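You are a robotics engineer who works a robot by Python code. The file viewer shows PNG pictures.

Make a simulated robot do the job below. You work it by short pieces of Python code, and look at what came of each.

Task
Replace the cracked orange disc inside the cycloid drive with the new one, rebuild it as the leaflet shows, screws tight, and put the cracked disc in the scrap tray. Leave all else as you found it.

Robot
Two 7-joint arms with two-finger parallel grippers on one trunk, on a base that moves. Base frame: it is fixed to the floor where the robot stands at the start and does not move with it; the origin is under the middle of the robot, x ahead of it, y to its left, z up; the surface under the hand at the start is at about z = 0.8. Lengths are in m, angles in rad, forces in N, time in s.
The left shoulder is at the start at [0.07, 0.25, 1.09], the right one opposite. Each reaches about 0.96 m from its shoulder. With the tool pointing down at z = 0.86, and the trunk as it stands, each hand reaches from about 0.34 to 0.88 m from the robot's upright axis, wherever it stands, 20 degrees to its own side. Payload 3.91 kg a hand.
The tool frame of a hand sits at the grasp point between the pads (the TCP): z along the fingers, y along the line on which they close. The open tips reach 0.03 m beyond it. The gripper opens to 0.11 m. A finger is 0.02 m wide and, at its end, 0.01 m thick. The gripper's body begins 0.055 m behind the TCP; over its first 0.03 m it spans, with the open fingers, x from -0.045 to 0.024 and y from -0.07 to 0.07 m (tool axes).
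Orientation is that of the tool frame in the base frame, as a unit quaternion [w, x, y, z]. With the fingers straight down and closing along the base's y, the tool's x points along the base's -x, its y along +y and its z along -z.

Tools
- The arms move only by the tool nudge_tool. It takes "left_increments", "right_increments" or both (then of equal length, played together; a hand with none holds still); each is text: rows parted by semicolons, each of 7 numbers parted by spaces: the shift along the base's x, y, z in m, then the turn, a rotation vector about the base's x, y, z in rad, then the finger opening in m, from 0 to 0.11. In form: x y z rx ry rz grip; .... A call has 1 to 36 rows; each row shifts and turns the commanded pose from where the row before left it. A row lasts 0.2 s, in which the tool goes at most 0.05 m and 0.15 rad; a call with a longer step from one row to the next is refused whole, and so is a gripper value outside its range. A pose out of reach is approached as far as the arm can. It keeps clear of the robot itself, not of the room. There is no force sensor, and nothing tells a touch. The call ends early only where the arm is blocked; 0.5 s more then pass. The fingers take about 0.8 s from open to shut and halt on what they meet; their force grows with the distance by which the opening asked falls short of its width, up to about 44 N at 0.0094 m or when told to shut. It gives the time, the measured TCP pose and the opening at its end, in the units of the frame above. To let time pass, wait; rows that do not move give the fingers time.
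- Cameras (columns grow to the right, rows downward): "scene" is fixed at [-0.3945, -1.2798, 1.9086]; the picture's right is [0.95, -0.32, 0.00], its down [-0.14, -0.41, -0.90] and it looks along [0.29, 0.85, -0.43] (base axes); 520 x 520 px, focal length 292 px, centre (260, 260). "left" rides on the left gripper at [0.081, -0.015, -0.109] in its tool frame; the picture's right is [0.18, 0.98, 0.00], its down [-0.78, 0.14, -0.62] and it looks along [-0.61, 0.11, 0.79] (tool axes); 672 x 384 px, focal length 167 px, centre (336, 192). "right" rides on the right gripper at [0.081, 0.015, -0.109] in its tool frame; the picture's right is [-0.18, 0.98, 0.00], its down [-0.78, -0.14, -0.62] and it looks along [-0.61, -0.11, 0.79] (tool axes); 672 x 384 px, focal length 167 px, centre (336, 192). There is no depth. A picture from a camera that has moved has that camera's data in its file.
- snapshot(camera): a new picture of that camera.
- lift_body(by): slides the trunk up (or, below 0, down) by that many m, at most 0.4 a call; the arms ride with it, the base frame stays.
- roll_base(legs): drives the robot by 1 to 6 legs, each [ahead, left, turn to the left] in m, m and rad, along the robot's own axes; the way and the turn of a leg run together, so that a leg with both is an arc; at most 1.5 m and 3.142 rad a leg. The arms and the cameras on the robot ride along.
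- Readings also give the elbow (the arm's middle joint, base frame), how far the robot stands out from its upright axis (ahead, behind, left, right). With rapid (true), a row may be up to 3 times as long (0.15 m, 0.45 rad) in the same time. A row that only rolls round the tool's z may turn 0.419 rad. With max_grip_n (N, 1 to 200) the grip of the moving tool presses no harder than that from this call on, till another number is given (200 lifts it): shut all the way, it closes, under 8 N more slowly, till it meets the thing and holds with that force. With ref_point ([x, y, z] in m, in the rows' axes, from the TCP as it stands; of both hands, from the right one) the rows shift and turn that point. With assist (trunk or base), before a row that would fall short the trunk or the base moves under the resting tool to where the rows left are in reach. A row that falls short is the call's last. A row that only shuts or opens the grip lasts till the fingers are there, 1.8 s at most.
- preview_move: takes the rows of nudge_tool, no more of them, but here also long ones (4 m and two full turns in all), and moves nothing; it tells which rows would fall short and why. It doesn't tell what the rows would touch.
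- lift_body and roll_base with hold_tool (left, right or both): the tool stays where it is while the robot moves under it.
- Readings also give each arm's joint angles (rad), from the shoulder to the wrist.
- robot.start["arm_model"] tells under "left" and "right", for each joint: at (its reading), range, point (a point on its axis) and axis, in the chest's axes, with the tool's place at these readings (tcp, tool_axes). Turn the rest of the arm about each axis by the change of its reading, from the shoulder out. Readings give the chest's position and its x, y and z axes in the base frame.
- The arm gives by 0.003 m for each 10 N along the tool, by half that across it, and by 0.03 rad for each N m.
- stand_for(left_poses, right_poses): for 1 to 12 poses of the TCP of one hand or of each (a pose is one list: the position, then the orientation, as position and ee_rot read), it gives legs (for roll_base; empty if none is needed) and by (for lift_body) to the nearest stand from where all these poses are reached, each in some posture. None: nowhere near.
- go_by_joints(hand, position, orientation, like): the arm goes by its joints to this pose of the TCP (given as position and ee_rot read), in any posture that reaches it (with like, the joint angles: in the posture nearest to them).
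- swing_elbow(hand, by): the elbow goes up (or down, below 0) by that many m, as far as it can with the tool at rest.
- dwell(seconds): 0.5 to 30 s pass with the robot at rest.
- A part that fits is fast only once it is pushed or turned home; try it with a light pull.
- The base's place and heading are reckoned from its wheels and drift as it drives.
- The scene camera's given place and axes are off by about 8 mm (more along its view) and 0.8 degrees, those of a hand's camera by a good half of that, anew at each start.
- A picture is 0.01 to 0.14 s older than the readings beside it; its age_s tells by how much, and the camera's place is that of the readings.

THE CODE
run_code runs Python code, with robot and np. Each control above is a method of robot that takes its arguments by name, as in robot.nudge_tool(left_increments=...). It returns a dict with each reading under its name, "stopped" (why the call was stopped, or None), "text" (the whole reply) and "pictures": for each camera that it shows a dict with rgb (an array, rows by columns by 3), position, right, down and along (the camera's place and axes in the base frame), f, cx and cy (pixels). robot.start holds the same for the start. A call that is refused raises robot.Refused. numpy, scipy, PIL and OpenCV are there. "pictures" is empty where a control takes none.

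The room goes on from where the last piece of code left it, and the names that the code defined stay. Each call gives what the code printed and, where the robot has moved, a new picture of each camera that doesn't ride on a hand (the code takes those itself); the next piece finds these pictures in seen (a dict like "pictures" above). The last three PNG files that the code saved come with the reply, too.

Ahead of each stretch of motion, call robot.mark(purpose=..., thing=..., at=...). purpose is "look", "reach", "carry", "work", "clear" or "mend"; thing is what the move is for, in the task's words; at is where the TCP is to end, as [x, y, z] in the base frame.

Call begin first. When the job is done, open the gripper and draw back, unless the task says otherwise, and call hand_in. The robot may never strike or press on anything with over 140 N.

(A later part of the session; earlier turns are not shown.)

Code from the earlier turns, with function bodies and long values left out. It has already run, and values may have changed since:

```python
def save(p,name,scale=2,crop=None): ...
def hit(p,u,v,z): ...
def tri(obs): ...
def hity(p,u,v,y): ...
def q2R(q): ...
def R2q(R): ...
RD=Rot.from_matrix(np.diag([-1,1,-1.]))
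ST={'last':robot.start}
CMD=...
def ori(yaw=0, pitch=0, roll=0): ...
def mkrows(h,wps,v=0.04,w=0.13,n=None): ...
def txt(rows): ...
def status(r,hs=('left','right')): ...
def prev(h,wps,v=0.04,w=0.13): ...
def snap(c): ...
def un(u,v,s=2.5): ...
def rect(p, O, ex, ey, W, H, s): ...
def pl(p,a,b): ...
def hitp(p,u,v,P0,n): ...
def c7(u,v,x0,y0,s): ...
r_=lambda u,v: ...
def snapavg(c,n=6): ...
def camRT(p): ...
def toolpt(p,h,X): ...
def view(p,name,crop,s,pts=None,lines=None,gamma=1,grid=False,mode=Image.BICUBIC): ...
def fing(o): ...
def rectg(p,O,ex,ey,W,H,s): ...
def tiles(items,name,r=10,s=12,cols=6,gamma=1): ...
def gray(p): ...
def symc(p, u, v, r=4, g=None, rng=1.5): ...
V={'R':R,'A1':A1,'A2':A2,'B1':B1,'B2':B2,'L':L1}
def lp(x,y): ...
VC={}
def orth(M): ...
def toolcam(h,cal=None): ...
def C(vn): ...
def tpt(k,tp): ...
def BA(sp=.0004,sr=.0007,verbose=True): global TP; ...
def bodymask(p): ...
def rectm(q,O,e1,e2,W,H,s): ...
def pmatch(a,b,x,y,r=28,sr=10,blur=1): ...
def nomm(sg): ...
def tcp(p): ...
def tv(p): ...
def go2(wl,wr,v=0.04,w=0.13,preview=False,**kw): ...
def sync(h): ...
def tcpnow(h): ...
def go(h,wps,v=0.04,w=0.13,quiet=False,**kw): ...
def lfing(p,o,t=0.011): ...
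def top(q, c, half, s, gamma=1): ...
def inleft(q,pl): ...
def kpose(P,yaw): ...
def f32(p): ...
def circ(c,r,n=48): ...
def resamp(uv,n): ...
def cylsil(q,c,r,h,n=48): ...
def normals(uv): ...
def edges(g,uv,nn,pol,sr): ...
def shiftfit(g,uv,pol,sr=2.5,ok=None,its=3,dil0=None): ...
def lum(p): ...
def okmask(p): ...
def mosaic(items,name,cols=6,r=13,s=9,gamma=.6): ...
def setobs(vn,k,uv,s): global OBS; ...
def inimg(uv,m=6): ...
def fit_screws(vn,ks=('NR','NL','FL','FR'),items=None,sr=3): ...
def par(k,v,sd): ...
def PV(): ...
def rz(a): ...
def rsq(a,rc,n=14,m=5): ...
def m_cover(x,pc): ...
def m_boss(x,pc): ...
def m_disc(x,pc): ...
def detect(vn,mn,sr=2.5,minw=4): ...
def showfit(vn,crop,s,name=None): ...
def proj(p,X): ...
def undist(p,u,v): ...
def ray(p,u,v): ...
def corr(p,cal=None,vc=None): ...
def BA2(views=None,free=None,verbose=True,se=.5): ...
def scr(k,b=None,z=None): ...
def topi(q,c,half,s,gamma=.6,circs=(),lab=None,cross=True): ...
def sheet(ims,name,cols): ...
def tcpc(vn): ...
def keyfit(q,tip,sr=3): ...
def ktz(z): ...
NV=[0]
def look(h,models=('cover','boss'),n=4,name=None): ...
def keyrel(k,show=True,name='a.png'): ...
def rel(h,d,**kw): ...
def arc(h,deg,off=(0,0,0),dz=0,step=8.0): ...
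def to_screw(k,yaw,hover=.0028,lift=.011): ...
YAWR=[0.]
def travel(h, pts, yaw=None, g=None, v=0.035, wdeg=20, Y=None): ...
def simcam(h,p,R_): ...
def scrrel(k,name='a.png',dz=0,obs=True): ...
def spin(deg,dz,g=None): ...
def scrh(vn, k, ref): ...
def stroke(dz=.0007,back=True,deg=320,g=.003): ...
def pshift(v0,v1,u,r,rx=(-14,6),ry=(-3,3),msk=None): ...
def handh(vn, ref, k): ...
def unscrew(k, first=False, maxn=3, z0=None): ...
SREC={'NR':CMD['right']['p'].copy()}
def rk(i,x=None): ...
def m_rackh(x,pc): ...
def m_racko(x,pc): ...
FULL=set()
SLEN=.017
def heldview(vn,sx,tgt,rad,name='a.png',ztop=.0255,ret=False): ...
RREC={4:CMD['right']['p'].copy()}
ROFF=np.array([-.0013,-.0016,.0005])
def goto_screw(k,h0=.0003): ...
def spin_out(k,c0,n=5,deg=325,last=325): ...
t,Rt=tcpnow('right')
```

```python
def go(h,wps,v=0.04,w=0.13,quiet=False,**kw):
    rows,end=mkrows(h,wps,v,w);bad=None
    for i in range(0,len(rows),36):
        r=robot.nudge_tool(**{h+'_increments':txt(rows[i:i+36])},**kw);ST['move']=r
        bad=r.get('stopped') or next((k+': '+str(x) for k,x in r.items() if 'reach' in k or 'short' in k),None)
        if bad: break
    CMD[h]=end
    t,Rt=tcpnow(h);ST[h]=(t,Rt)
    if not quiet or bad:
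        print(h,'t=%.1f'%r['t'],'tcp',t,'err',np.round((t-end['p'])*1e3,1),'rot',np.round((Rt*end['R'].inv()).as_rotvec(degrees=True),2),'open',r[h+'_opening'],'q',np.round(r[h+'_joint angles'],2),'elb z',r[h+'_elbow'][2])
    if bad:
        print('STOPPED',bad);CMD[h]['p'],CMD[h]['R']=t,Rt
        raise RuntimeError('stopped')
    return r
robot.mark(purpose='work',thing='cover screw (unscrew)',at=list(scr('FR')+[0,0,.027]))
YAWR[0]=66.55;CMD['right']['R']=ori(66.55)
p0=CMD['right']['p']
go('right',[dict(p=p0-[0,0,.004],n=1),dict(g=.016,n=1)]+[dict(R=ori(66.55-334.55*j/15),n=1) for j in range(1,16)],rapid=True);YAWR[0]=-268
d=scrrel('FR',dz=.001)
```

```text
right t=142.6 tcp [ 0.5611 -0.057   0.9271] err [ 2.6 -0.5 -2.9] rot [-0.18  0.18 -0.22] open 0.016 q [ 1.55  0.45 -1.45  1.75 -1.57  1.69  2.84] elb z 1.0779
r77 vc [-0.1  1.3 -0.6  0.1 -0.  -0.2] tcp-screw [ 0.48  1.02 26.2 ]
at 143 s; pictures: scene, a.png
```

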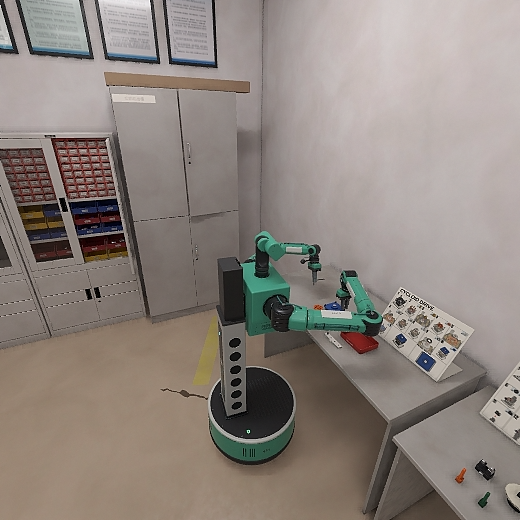

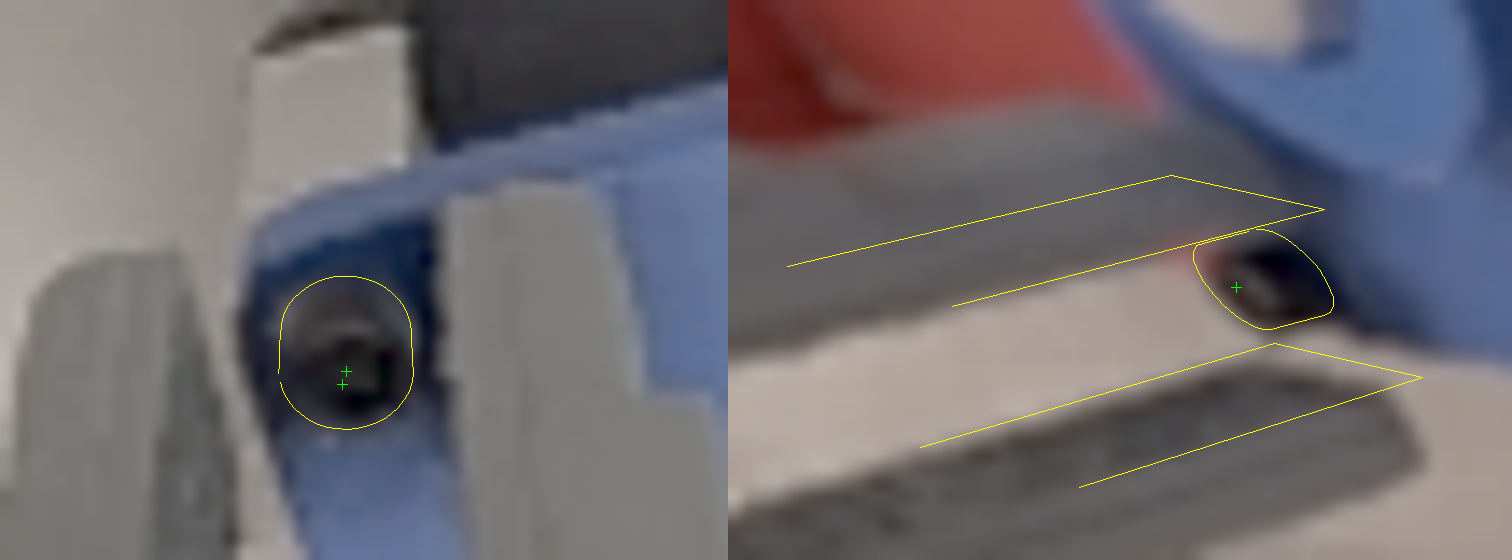

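```python
CMD['right']['p']=CMD['right']['p']-[0,0,.0025]
def spin_out(k,c0,n=5,deg=328,last=328,i0=0):
    robot.mark(purpose='work',thing='cover screw (unscrew)',at=list(scr(k)+[0,0,.029]))
    c=np.array(c0)/1000.
    for i in range(i0,n):
        dg=deg if i<n-1 else last
        p0=CMD['right']['p']+c;y0=YAWR[0];dz=.0008*dg/360*(1 if i<4 else .6)
        wp=[dict(p=p0,n=2)] if i==0 else []
        wp+=[dict(p=p0,g=.003,n=1),dict(n=1)]
        m=int(np.ceil(dg/23.5));wp+=[dict(p=p0+[0,0,dz*j/m],R=ori(y0+dg*j/m),n=1) for j in range(1,m+1)]
        if i<n-1: wp+=[dict(g=.016,n=1)]+[dict(R=ori(y0+dg-dg*j/m),n=1) for j in range(1,m+1)]
        else: YAWR[0]=y0+dg
        go('right',wp,rapid=True,quiet=True)
        a=look('right',n=2);t,Rt=tcpc(a);e=t-scr(k);ly=Rt.apply([0,1,0]);c=-(e@ly)*ly*.5;c[2]=0
        print(i,'t',ST['move']['t'],np.round(e*1e3,1),ST['move']['right_opening'],ST['move']['right_joint angles'][6])
    SREC[k]=CMD['right']['p'].copy()
    go('right',[rel('right',[0,0,4],n=2),dict(n=1)],quiet=True)
    d=scrrel(k,dz=.0075);print('lift',(d-e)*1e3)
    return (d-e)[2]>.0027
print(spin_out('FR',[-.3,0,0.2],i0=1))
```

```text
1 t 150.1 [-1.2  2.2 27.5] 0.0158 2.841
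2 t 157.2 [-0.   2.2 28.7] 0.0157 2.841
3 t 165.1 [-0.6  0.9 30.1] 0.0156 2.841
4 t 169.1 [ 0.8  0.2 30.3] 0.0078 -2.889
r83 vc [ 0.4  0.3 -0.8 -0.2 -0.  -0.3] tcp-screw [ 1.14 -0.02 34.56]
lift [ 0.2957 -0.1755  4.3071]
True
at 170 s; pictures: scene, a.png
```

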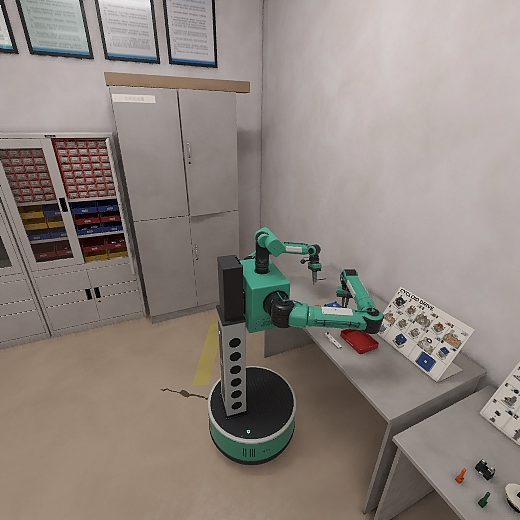

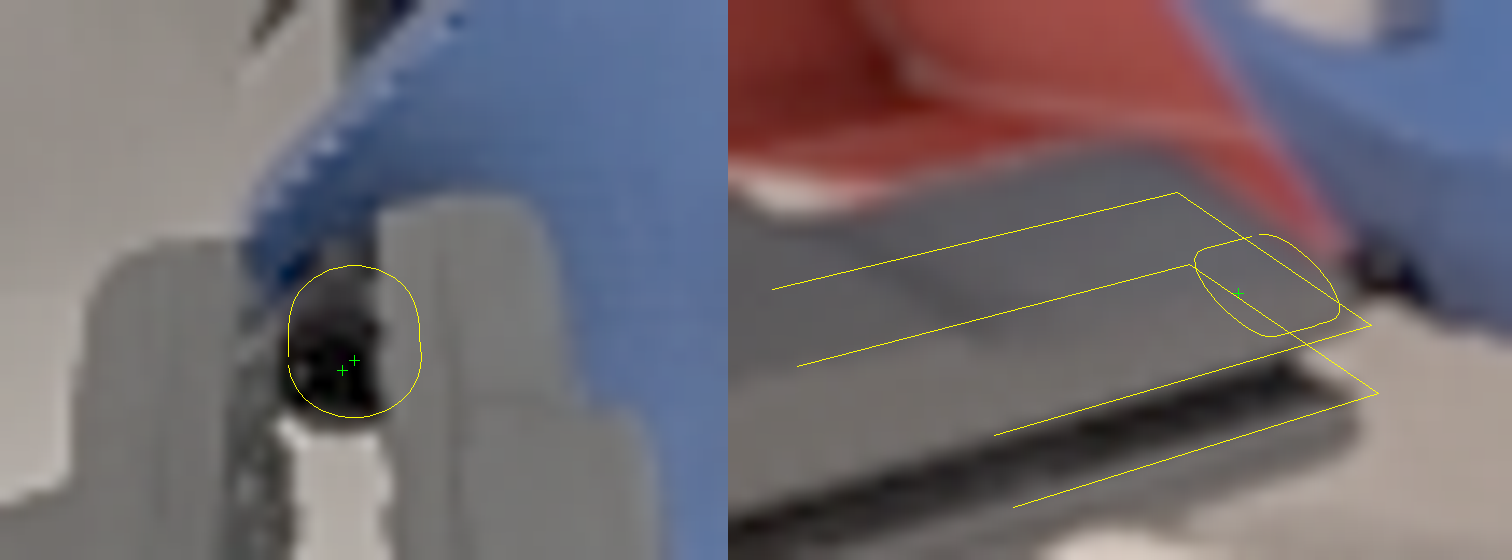

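```python
def to_rack(i,yaw=-84,sx=0.,ztop=.0265):
    tgt=rk(i)+[0,0,ztop+SLEN+.0035]+RKOFF;p0=CMD['right']['p']
    robot.mark(purpose='carry',thing='cover screw',at=list(rk(i)+[0,0,.039]))
    up=np.r_[p0[:2],.948]
    wp=[dict(p=up,n=1)];CMD['right']['p']=up
    hi=.962 if p0[1]>-.03 else .95
    via=[np.r_[p0[:2]*.85+tgt[:2]*.15,hi],np.r_[.45,-.085,hi-.003],tgt+[.006,.012,.06],tgt+[0,0,.02]]
    wp+=travel('right',via,yaw=yaw,v=.03)+[dict(p=tgt,n=2)];CMD['right']['p']=p0
    go('right',wp,rapid=True)
    a=look('right',models=('rackh','racko'));print(VC.get(a)*1e3);return heldview(a,sx,rk(i),.0035,ztop=ztop)
RKOFF=np.array([-.0005,-.0005,.0015])
d=to_rack(3)
```

```text
right t=173.7 tcp [ 0.4155 -0.1777  0.8595] err [ 3.  -0.6  1.6] rot [-0.13  0.08  0.19] open 0.0079 q [ 1.42  0.87 -1.56  2.3  -1.72  1.56 -0.25] elb z 1.0604
[ 1.0617  0.1336 -1.1303  0.1651 -0.1801  0.0626]
tip-target [ 3.52 -1.07  5.42]
at 174 s; pictures: scene, a.png
```

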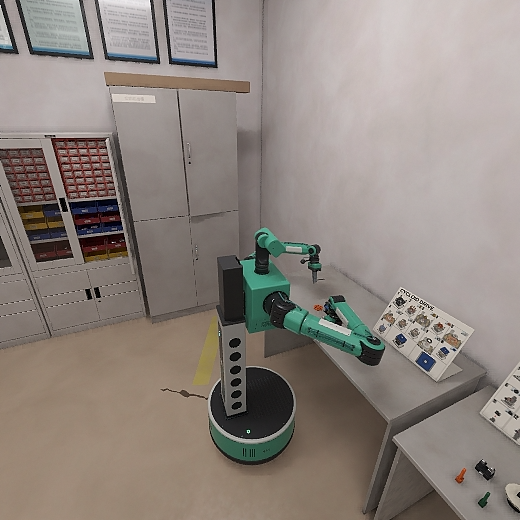

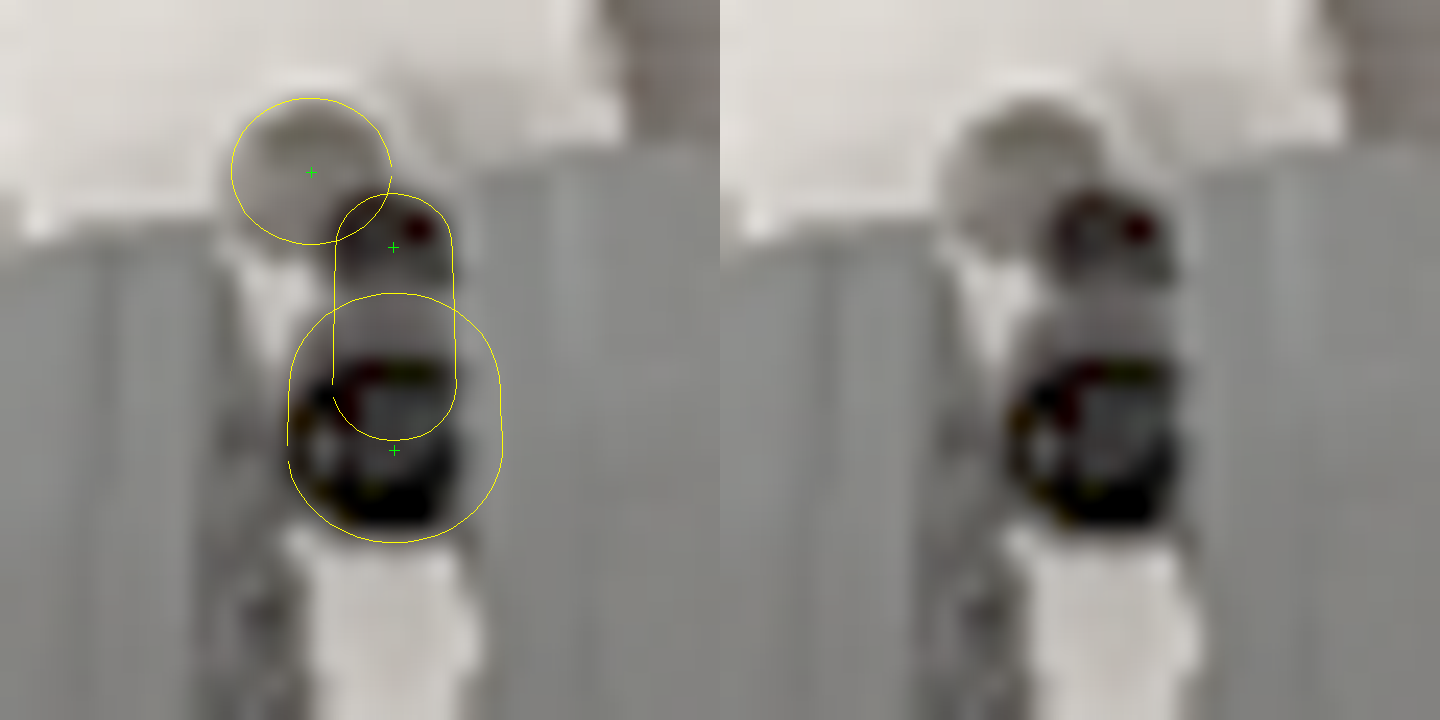

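```python
def put_rack(i,d,sx=0.,ztop=.0265):
    c=-np.array(d)*1e3
    go('right',[rel('right',[c[0],c[1],c[2]+2.0],n=2),rel('right',[c[0],c[1],c[2]-5.0],n=2)])
    FULL.add(i);a=look('right',models=('rackh','racko'));e=heldview(a,sx,rk(i),.0035,ztop=ztop,name='b.png')
    RREC[i]=CMD['right']['p'].copy()
    if e[2]<-.0028:
        robot.mark(purpose='clear',thing='cover screw',at=list(CMD['right']['p']+[0,0,.02]))
        go('right',[dict(g=.018,n=1)],quiet=True);a=look('right',models=('rackh','racko'))
        view(C(a),'c.png',(315,145,355,185),12,gamma=.6,lines=[cylsil(C(a),rk(i)+[0,0,.013],.00425,.005)])
        return True
print(put_rack(3,d+[.0001,.0003,0]))
```

```text
right t=174.9 tcp [ 0.4113 -0.1764  0.8487] err [ 2.5 -0.1  1.2] rot [-0.06 -0.09 -0.2 ] open 0.0079 q [ 1.4   0.86 -1.57  2.3  -1.75  1.55 -0.23] elb z 1.0554
tip-target [-0.87 -0.31 -4.24]
True
at 176 s; pictures: scene, b.png, c.png
```

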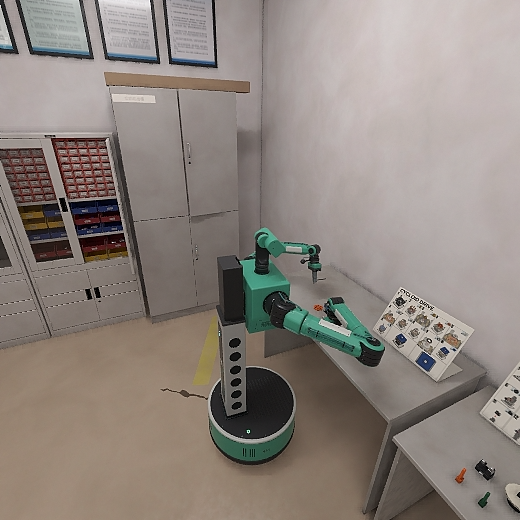

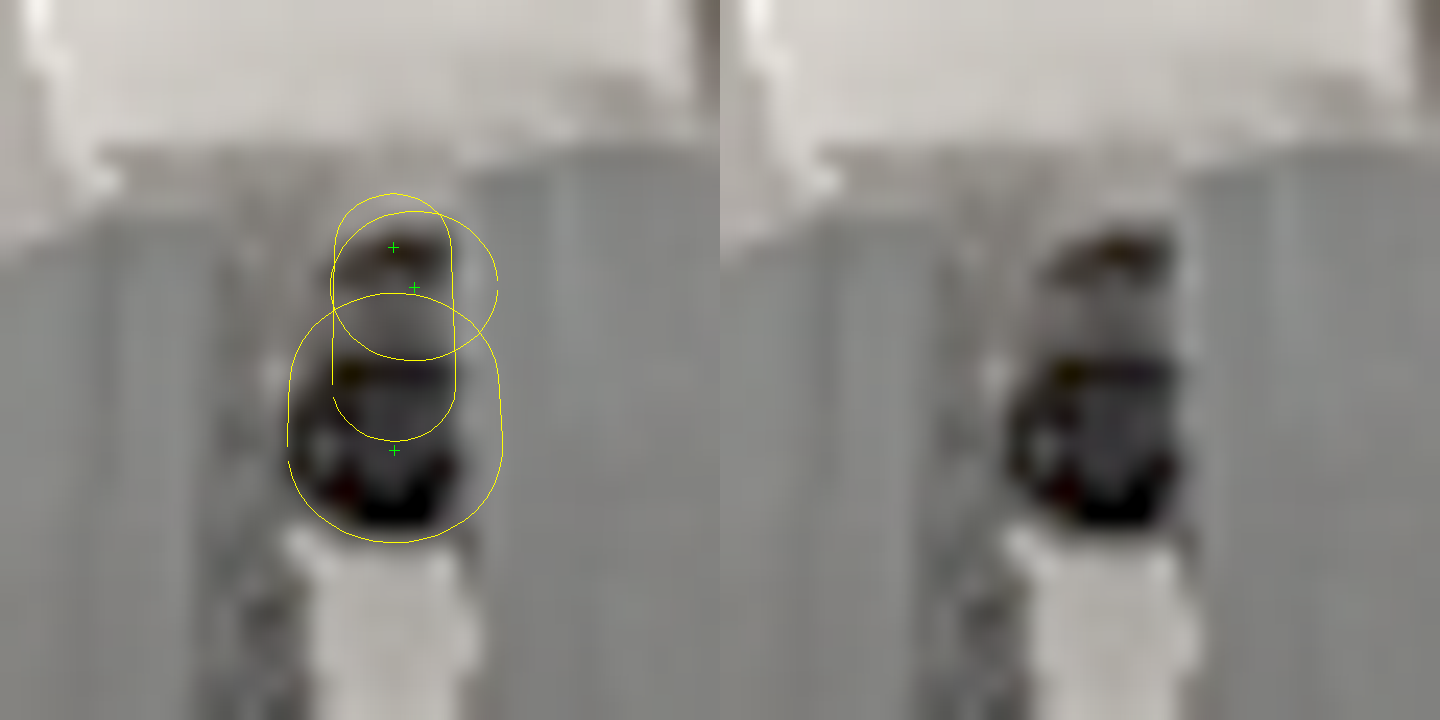

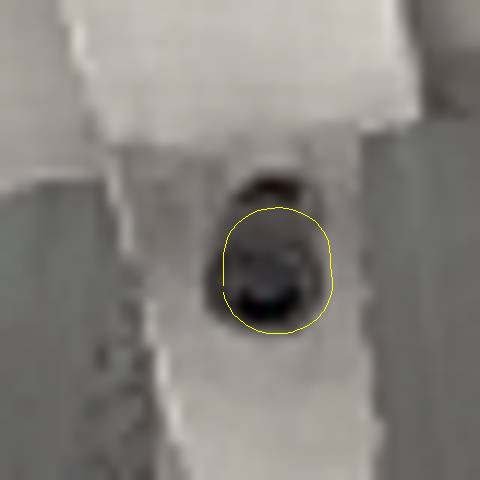

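```python
def goto_screw(k,h0=.0003,yaw=-260):
    tgt=scr(k)+[0,0,.0255+h0]+ROFF;p0=CMD['right']['p']
    robot.mark(purpose='reach',thing='cover screw',at=list(tgt))
    mid=np.r_[.45,-.085,.95];over=np.r_[tgt[:2],.954]
    go('right',travel('right',[p0+[0,0,.035],mid,over],yaw=yaw,g=.018,v=.035)+[dict(p=tgt+[0,0,.0055],n=2)],rapid=True)
    return scrrel(k,dz=h0)
def stroke_ok(deg):
    y0=YAWR[0];m=int(np.ceil(deg/23.5))
    rows,_=mkrows('right',[dict(R=ori(y0+deg*j/m),n=1) for j in range(1,m+1)])
    return robot.preview_move(right_increments=txt(rows))['text']
ROFF=np.array([-.0018,-.0005,.0003])
d=goto_screw('NL')
print(stroke_ok(335))
```

```text
right t=178.3 tcp [0.4764 0.0136 0.9344] err [2.9 1.2 2.5] rot [ 0.21 -0.12 -0.17] open 0.0179 q [ 1.58  0.32 -1.5   1.9  -1.54  1.63  2.98] elb z 1.1005
r88 vc [ 1.   0.4 -1.9  0.  -0.  -0.4] tcp-screw [ 2.09  1.11 32.2 ]
every row is in reach
at 178 s; pictures: scene, a.png
```

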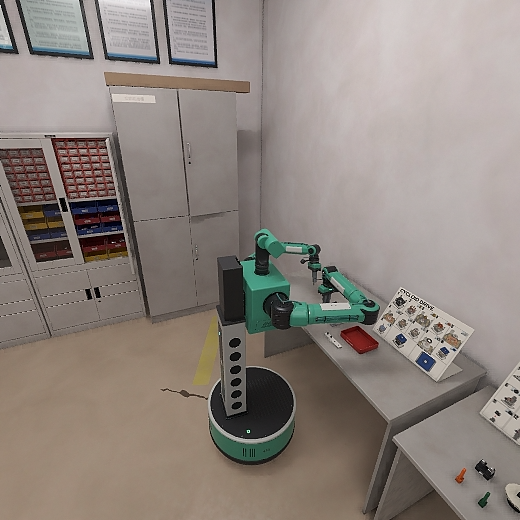

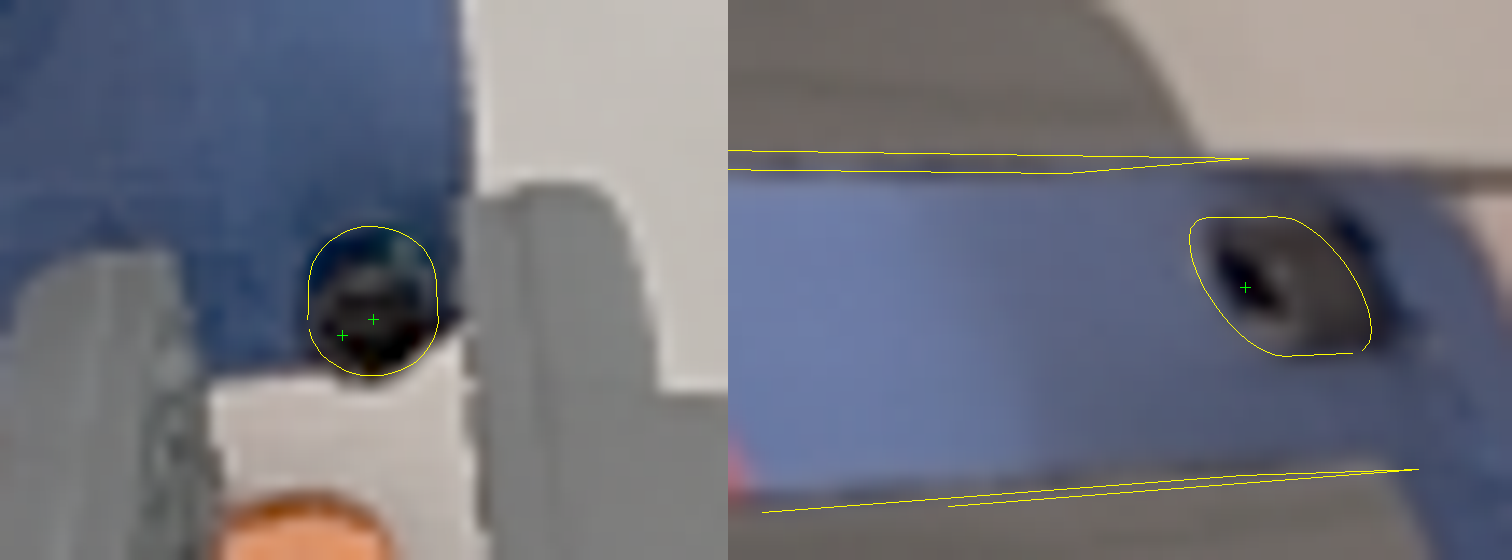

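```python
def spin_out(k,c0,y0,y1,n=5,last=None):
    robot.mark(purpose='work',thing='cover screw (unscrew)',at=list(scr(k)+[0,0,.029]))
    c=np.array(c0)/1000.
    for i in range(n):
        ys=YAWR[0];ye=y1 if i<n-1 or last is None else ys+last;dg=ye-ys
        p0=CMD['right']['p']+c;dz=.0008*dg/360*(1 if i<n-1 else .5)
        wp=[dict(p=p0,n=2)] if i==0 else []
        wp+=[dict(p=p0,g=.003,n=1),dict(n=1)]
        m=int(np.ceil(dg/24.2));wp+=[dict(p=p0+[0,0,dz*j/m],R=ori(ys+dg*j/m),n=1) for j in range(1,m+1)];YAWR[0]=ye
        if i<n-1:
            m=int(np.ceil((ye-y0)/24.2));wp+=[dict(g=.016,n=1)]+[dict(R=ori(ye+(y0-ye)*j/m),n=1) for j in range(1,m+1)];YAWR[0]=y0
        go('right',wp,rapid=True,quiet=True)
        a=look('right',n=2);t,Rt=tcpc(a);e=t-scr(k);ly=Rt.apply([0,1,0]);c=-(e@ly)*ly*.5;c[2]=0
        if i<n-1: c[2]=np.clip(-(e[2]-.0255-.0003-.00073*(i+1))*.4,-.0006,.0006)
        print(i,'t',ST['move']['t'],np.round(e*1e3,1),ST['move']['right_opening'],ST['move']['right_joint angles'][6])
    SREC[k]=CMD['right']['p'].copy()
    go('right',[rel('right',[0,0,4],n=2),dict(n=1)],quiet=True)
    d=scrrel(k,dz=.0075);print('lift',(d-e)*1e3)
    return (d-e)[2]>.0027
print(spin_out('NL',[-1.8,-.7,-6.4],-253,75))
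```

```text
0 t 185.9 [-0.6  1.1 27.2] 0.0156 2.866
1 t 192.9 [-1.2 -0.6 28.5] 0.0157 2.866
2 t 200.1 [ 0.7  1.7 30. ] 0.0157 2.868
3 t 207.8 [-0.1  0.1 30.2] 0.016 2.861
4 t 211.7 [-0.9 -0.  31.6] 0.0075 -2.864
r95 vc [-0.3  1.7  0.7  0.3 -0.1 -0.1] tcp-screw [-0.62 -0.16 32.76]
lift [ 0.2529 -0.1348  1.1152]
False
at 212 s; pictures: scene, a.png
```

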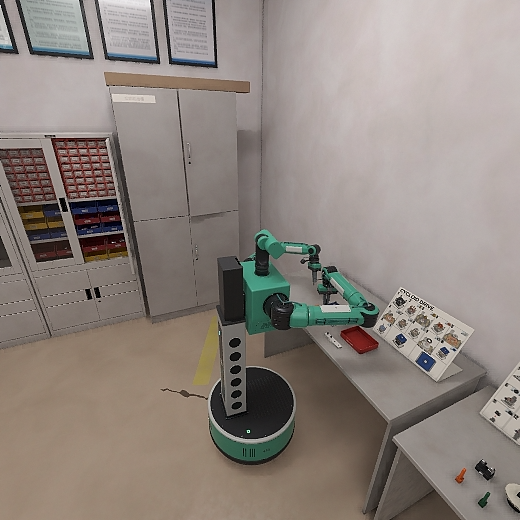

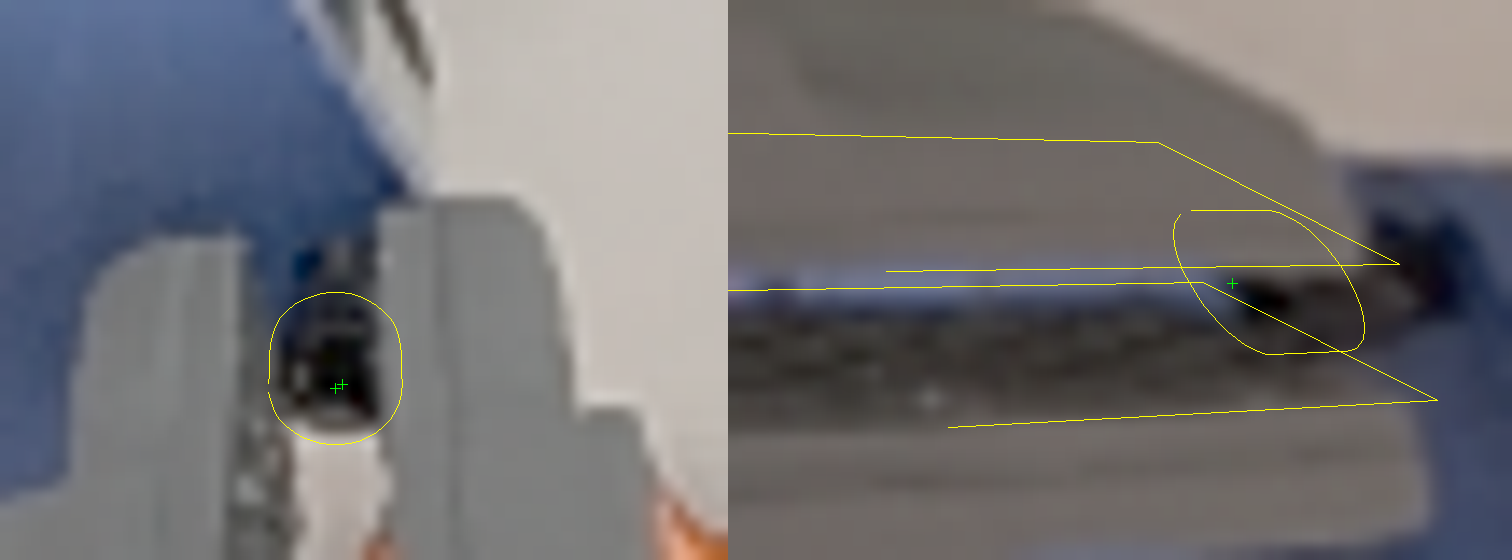

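```python
def extra(k,deg=165,dz0=-.005):
    ye=YAWR[0];p0=CMD['right']['p']+[0,0,dz0];m=int(np.ceil(deg/24.2))
    wp=[dict(p=p0+[0,0,.001],n=1),dict(g=.016,n=1)]+[dict(p=p0,R=ori(ye-deg*j/m),n=1) for j in range(1,m+1)]+[dict(g=.003,n=1),dict(n=1)]+[dict(p=p0+[0,0,.0004*j/m],R=ori(ye-deg+deg*j/m),n=1) for j in range(1,m+1)]
    go('right',wp,rapid=True);a=look('right',n=2);e=tcpc(a)[0]-scr(k);print(e*1e3)
    go('right',[rel('right',[0,0,4],n=2),dict(n=1)],quiet=True)
    d=scrrel(k,dz=.0075);print('lift',(d-e)*1e3);return (d-e)[2]>.0027
print(extra('NL'))
```

```text
right t=216.8 tcp [0.4757 0.0147 0.9303] err [3.6 2.9 4. ] rot [0.14 0.03 0.38] open 0.0088 q [ 1.55  0.32 -1.46  1.91 -1.56  1.67 -2.87] elb z 1.0855
[-0.2186  1.6662 29.5664]
r98 vc [ 0.1  0.6 -0.3  0.1  0.1 -0.3] tcp-screw [-1.32 -0.7  33.42]
lift [-1.1024 -2.3664  3.8512]
True
at 218 s; pictures: scene, a.png
```

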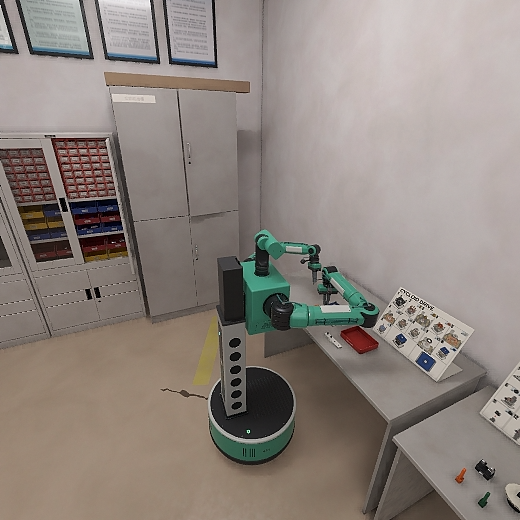

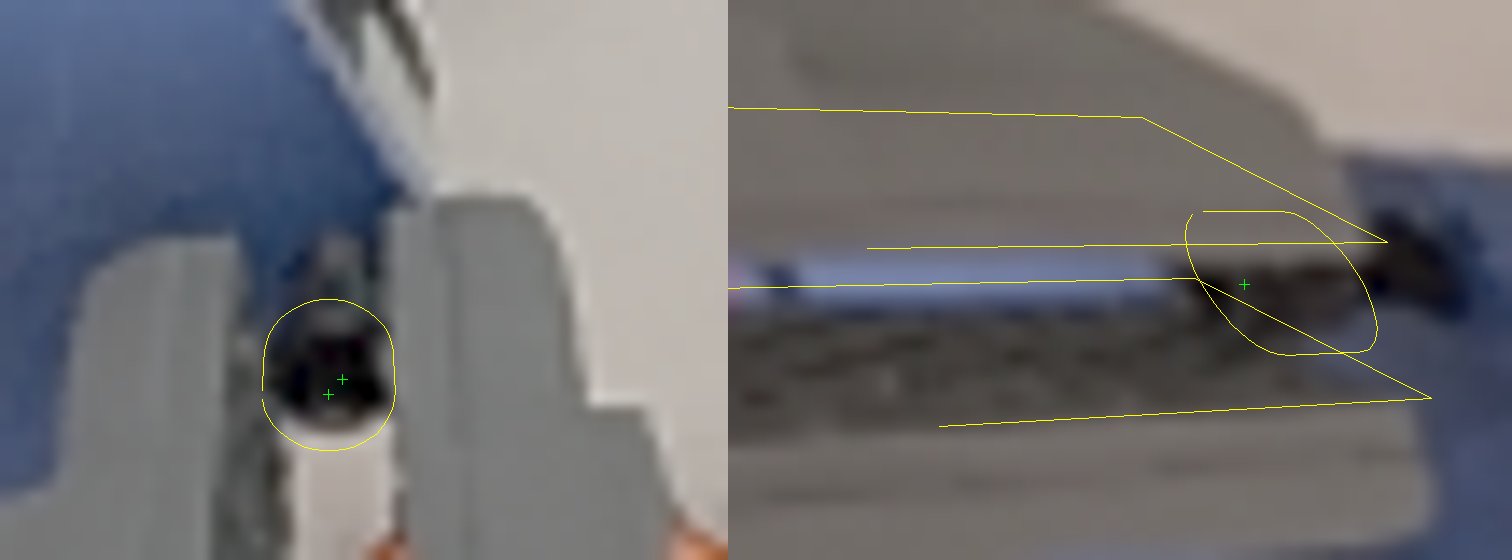

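```python
def resync(vn):
    h=V[vn]['cam'];CMD[h]['p']=tcpc(vn)[0].copy()
resync('r98');RKOFF=np.array([-.001,0,0])
d=to_rack(2,ztop=.026)
```

```text
right t=220.9 tcp [ 0.4155 -0.2105  0.8551] err [ 0.3 -2.  -0.9] rot [-0.31  0.08  0.24] open 0.0088 q [ 1.46  0.96 -1.57  2.32 -1.68  1.56 -0.32] elb z 1.0554
[ 0.4883  1.0383 -0.5051  0.2088 -0.0788  0.05  ]
tip-target [-0.25 -1.17  2.11]
at 221 s; pictures: scene, a.png
```

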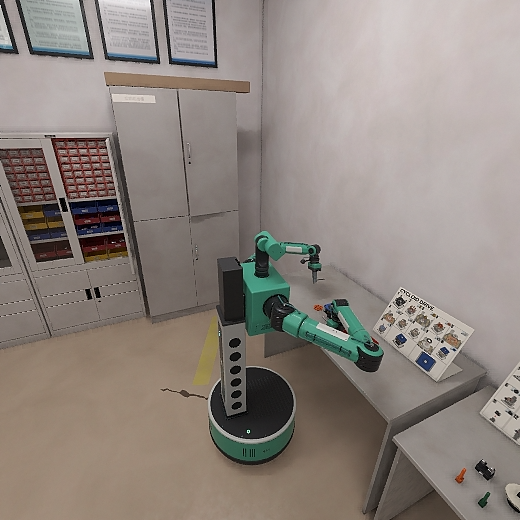

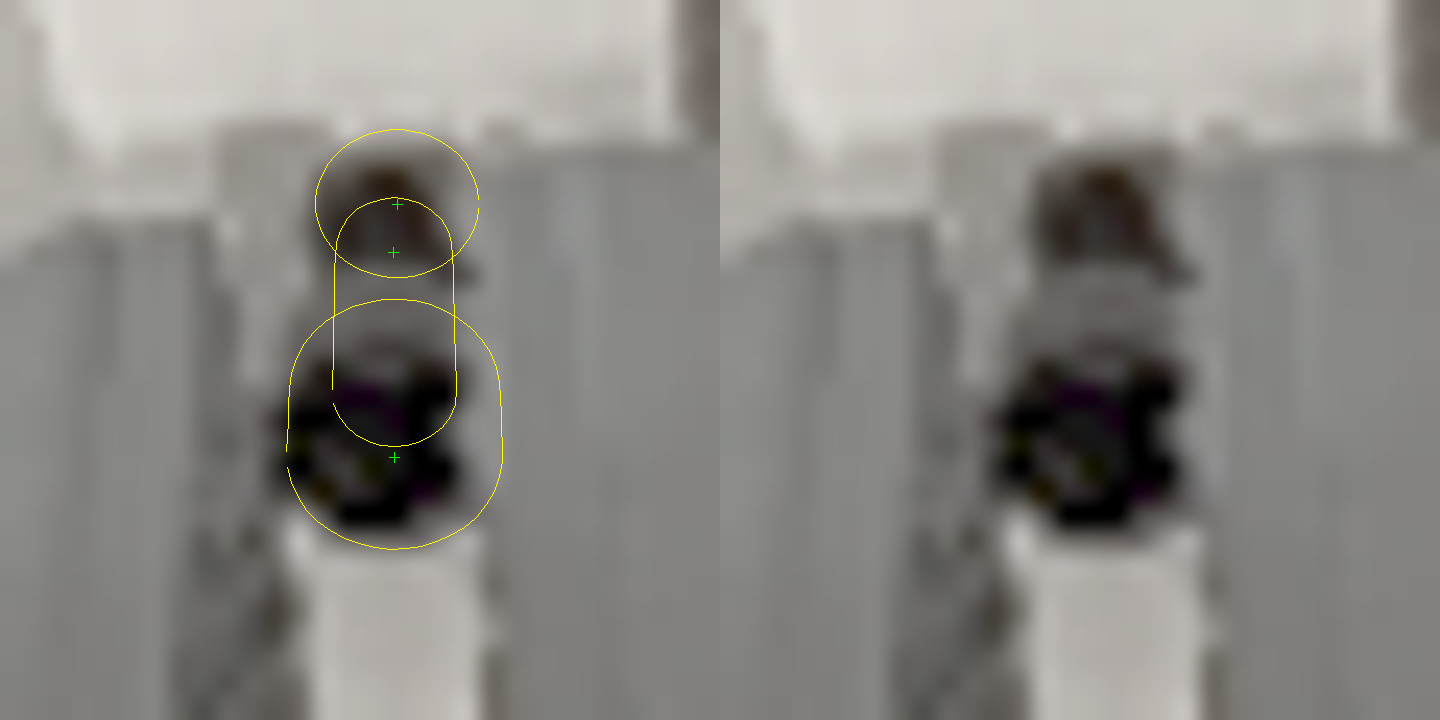

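```python
ok=put_rack(2,np.array([-.0003,0.0,.0018]),sx=.001,ztop=.0265);print(ok)
if ok:
    resync('r%d'%NV[0]);ROFF=np.array([-.0005,0,0])
    d=goto_screw('FL',h0=.0006,yaw=-258);print(stroke_ok(330))
```

```text
right t=222.3 tcp [ 0.4163 -0.21    0.8499] err [ 0.8 -1.4  0.8] rot [-0.27  0.16  0.12] open 0.0088 q [ 1.45  0.96 -1.57  2.31 -1.7   1.55 -0.32] elb z 1.0557
tip-target [ 1.03 -0.87 -3.28]
True
right t=226.3 tcp [0.5509 0.0231 0.9317] err [-1.3  2.4 -0.2] rot [-0.07  0.06 -0.12] open 0.0177 q [ 1.66  0.28 -1.56  1.66 -1.48  1.6   2.75] elb z 1.1104
r103 vc [-0.5  0.6 -1.1 -0.   0.  -0.4] tcp-screw [-2.24  3.08 30.32]
every row is in reach
at 226 s; pictures: scene, b.png, c.png, a.png
```

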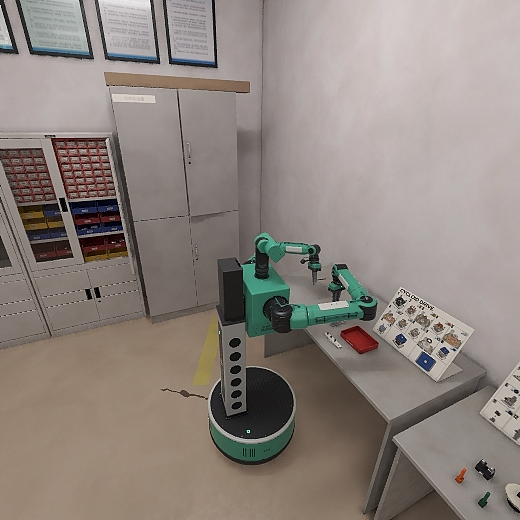

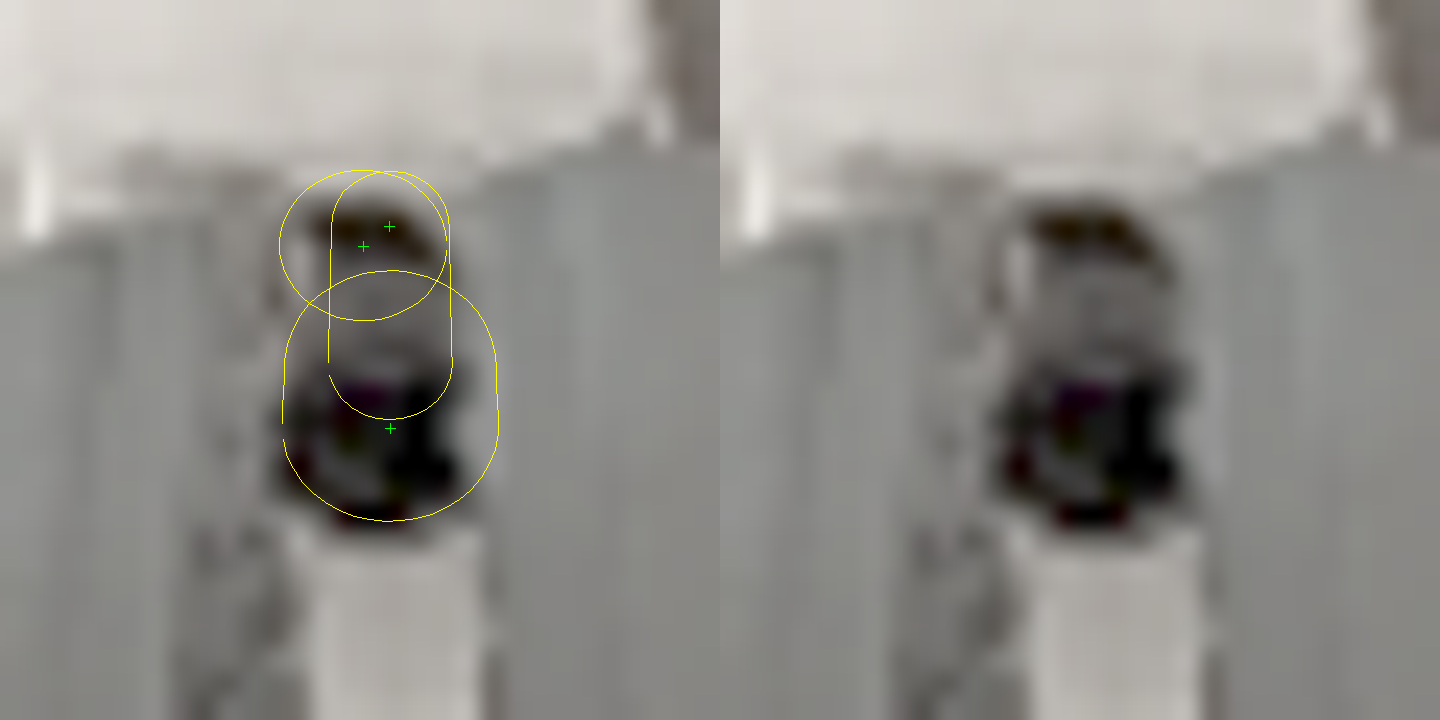

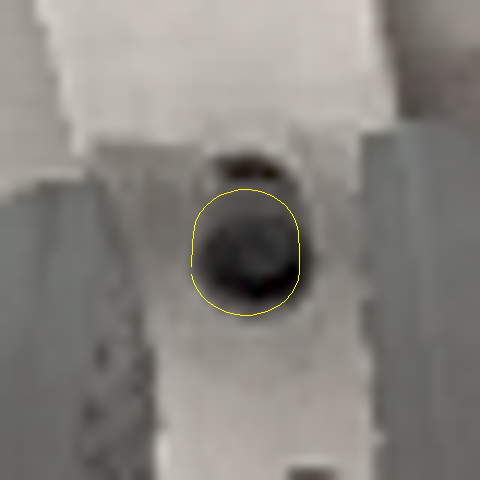

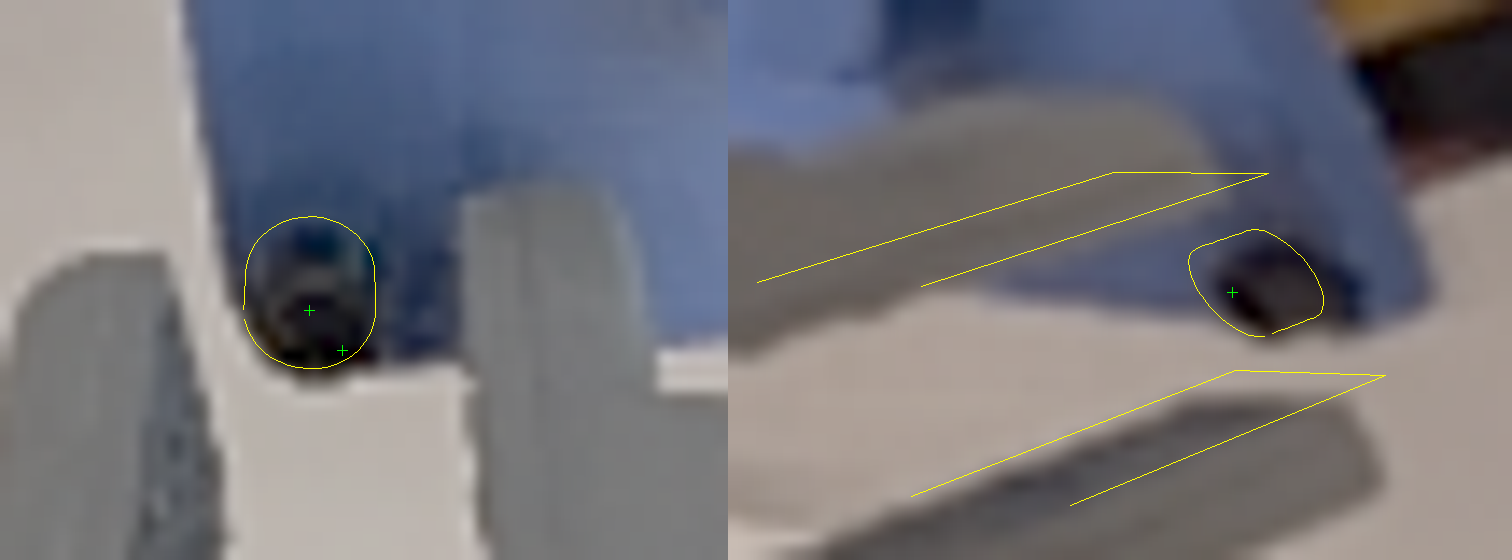

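```python
free=spin_out('FL',[2.0,-1.8,-4.5],-262,68);print(free)
if free:
    resync('r%d'%(NV[0]-1));d=to_rack(1,ztop=.0265)
```

```text
0 t 233.7 [ 1.1  1.1 28.8] 0.0157 2.808
1 t 240.8 [-0.2 -0.2 28.6] 0.0159 2.817
2 t 248.1 [ 0.1  0.4 29.7] 0.0153 2.813
3 t 255.4 [ 0.4  0.8 30.8] 0.0157 2.812
4 t 259.2 [-0.6  0.5 30.1] 0.0079 -2.941
r110 vc [-0.   0.6 -0.7  0.1  0.  -0.4] tcp-screw [-0.08  0.55 33.7 ]
lift [0.5654 0.0657 3.6432]
True
right t=263.4 tcp [ 0.4174 -0.2443  0.8575] err [-1.1 -3.8  1.1] rot [ 0.05  0.11 -0.12] open 0.0079 q [ 1.48  1.06 -1.56  2.32 -1.66  1.55 -0.42] elb z 1.0576
[ 0.3254  0.2725  0.036   0.0624 -0.0471  0.1007]
tip-target [-1.86 -3.48  4.64]
at 263 s; pictures: scene, a.png
```

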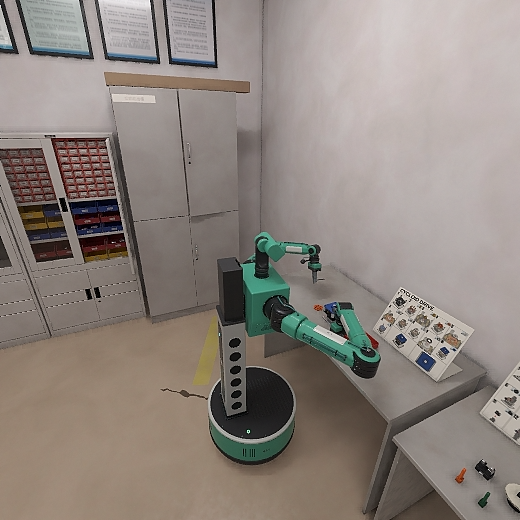

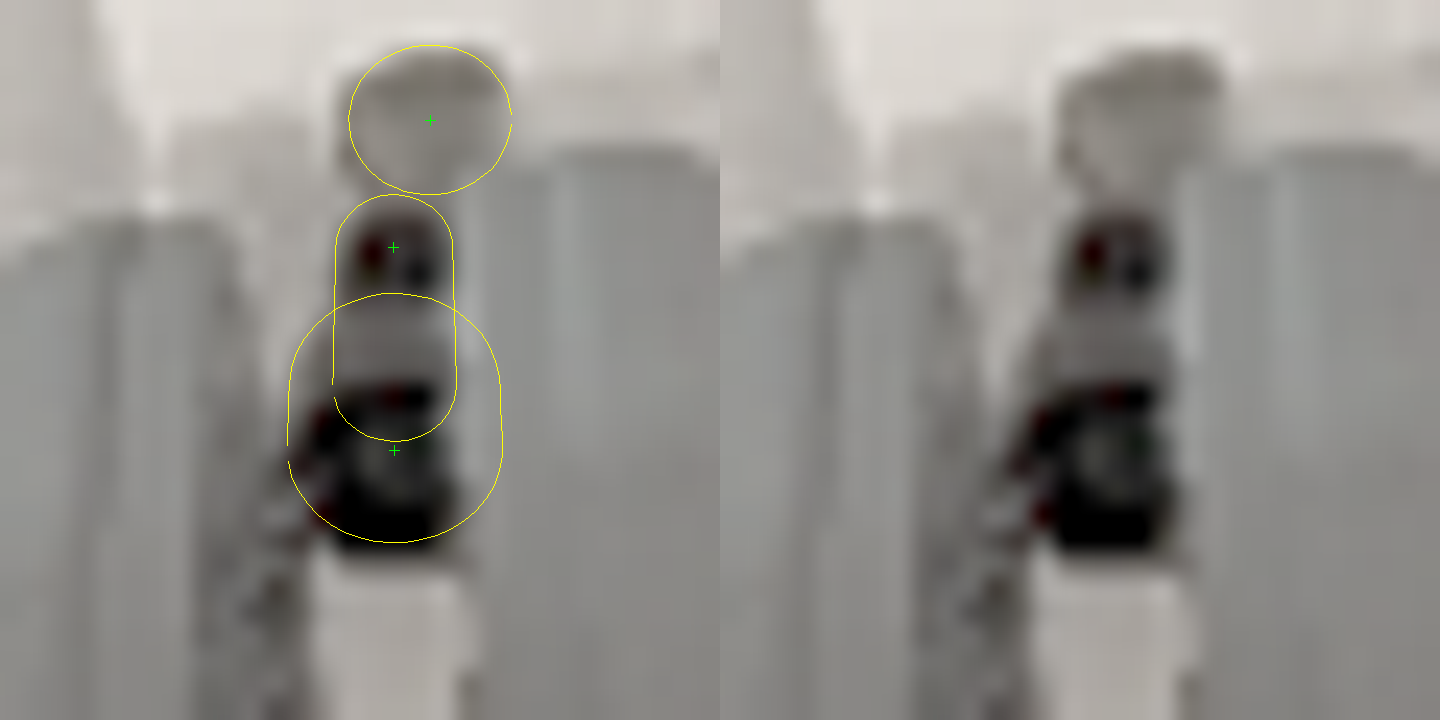

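```python
ok=put_rack(1,np.array([-.0016,-.0039,.0046]),sx=-.0007,ztop=.0265);print(ok)
DY=np.degrees(PV()['drv'][2]);CEN=np.r_[PV()['drv'][:2],0];print(DY,CEN)
if ok:
    resync('r%d'%NV[0]);p0=CMD['right']['p']
    tgt=CEN+[0,0,.895+.03-.011]
    robot.mark(purpose='reach',thing='blue cover',at=list(tgt))
    wp=[dict(p=p0+[0,0,.025],n=1)];CMD['right']['p']=wp[0]['p']
    wp+=travel('right',[[.43,-.21,.93],[.48,-.09,.965],tgt+[0,0,.04]],yaw=DY-90,g=.11)+[dict(p=tgt+[0,0,.018],n=2)];CMD['right']['p']=p0
    go('right',wp)
    a=look('right');b=look('left');print((tcpc(a)[0]-tgt)*1e3,VC[a]*1e3)
    save(V[a],'a.png',2);view(V[b],'b.png',(0,0,300,200),4.5,gamma=.8)
```

```text
right t=264.5 tcp [ 0.419  -0.2386  0.8566] err [-1.1 -2.   9.7] rot [-0.05 -0.14 -0.01] open 0.008 q [ 1.47  1.05 -1.56  2.31 -1.66  1.55 -0.41] elb z 1.0591
tip-target [-0.3   1.44  3.47]
None
5.768025935091045 [ 0.5179 -0.0219  0.    ]
at 265 s; pictures: scene, b.png
```

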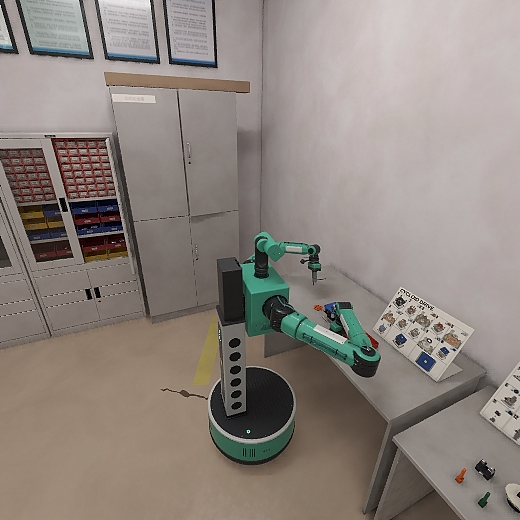

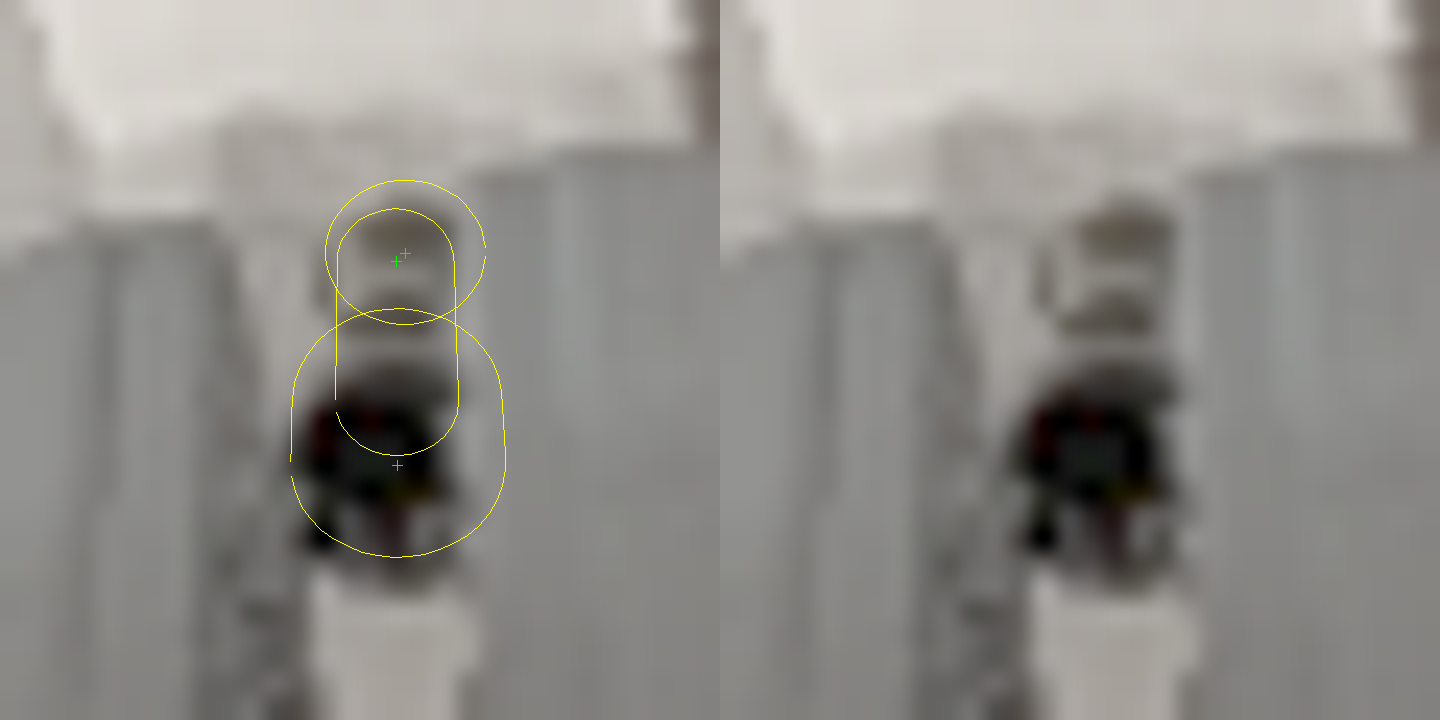

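```python
FULL.discard(1)
robot.mark(purpose='mend',thing='cover screw',at=list(rk(1)+[0,0,.052]))
go('right',[rel('right',[0,0,14],n=3)])
a=look('right',models=('rackh','racko'),n=8);heldview(a,-.0007,rk(1),.0035,ztop=.0265);print(VC[a]*1e3)
sheet([np.array(view(V[v],None,(315,145,355,185),13,gamma=.6)) for v in('r112','r113',a)],'b.png',3)
view(V[a],'c.png',(270,0,400,200),5,gamma=.8)
```

```text
right t=266.3 tcp [ 0.4189 -0.2381  0.8624] err [-1.2 -1.5  1.5] rot [ 0.1   0.1  -0.07] open 0.008 q [ 1.48  1.04 -1.55  2.31 -1.64  1.56 -0.4 ] elb z 1.062
tip-target [0.68 1.89 8.68]
[ 1.2744  0.1065 -0.7433  0.0702 -0.2143  0.1601]
at 266 s; pictures: scene, a.png, b.png, c.png
```

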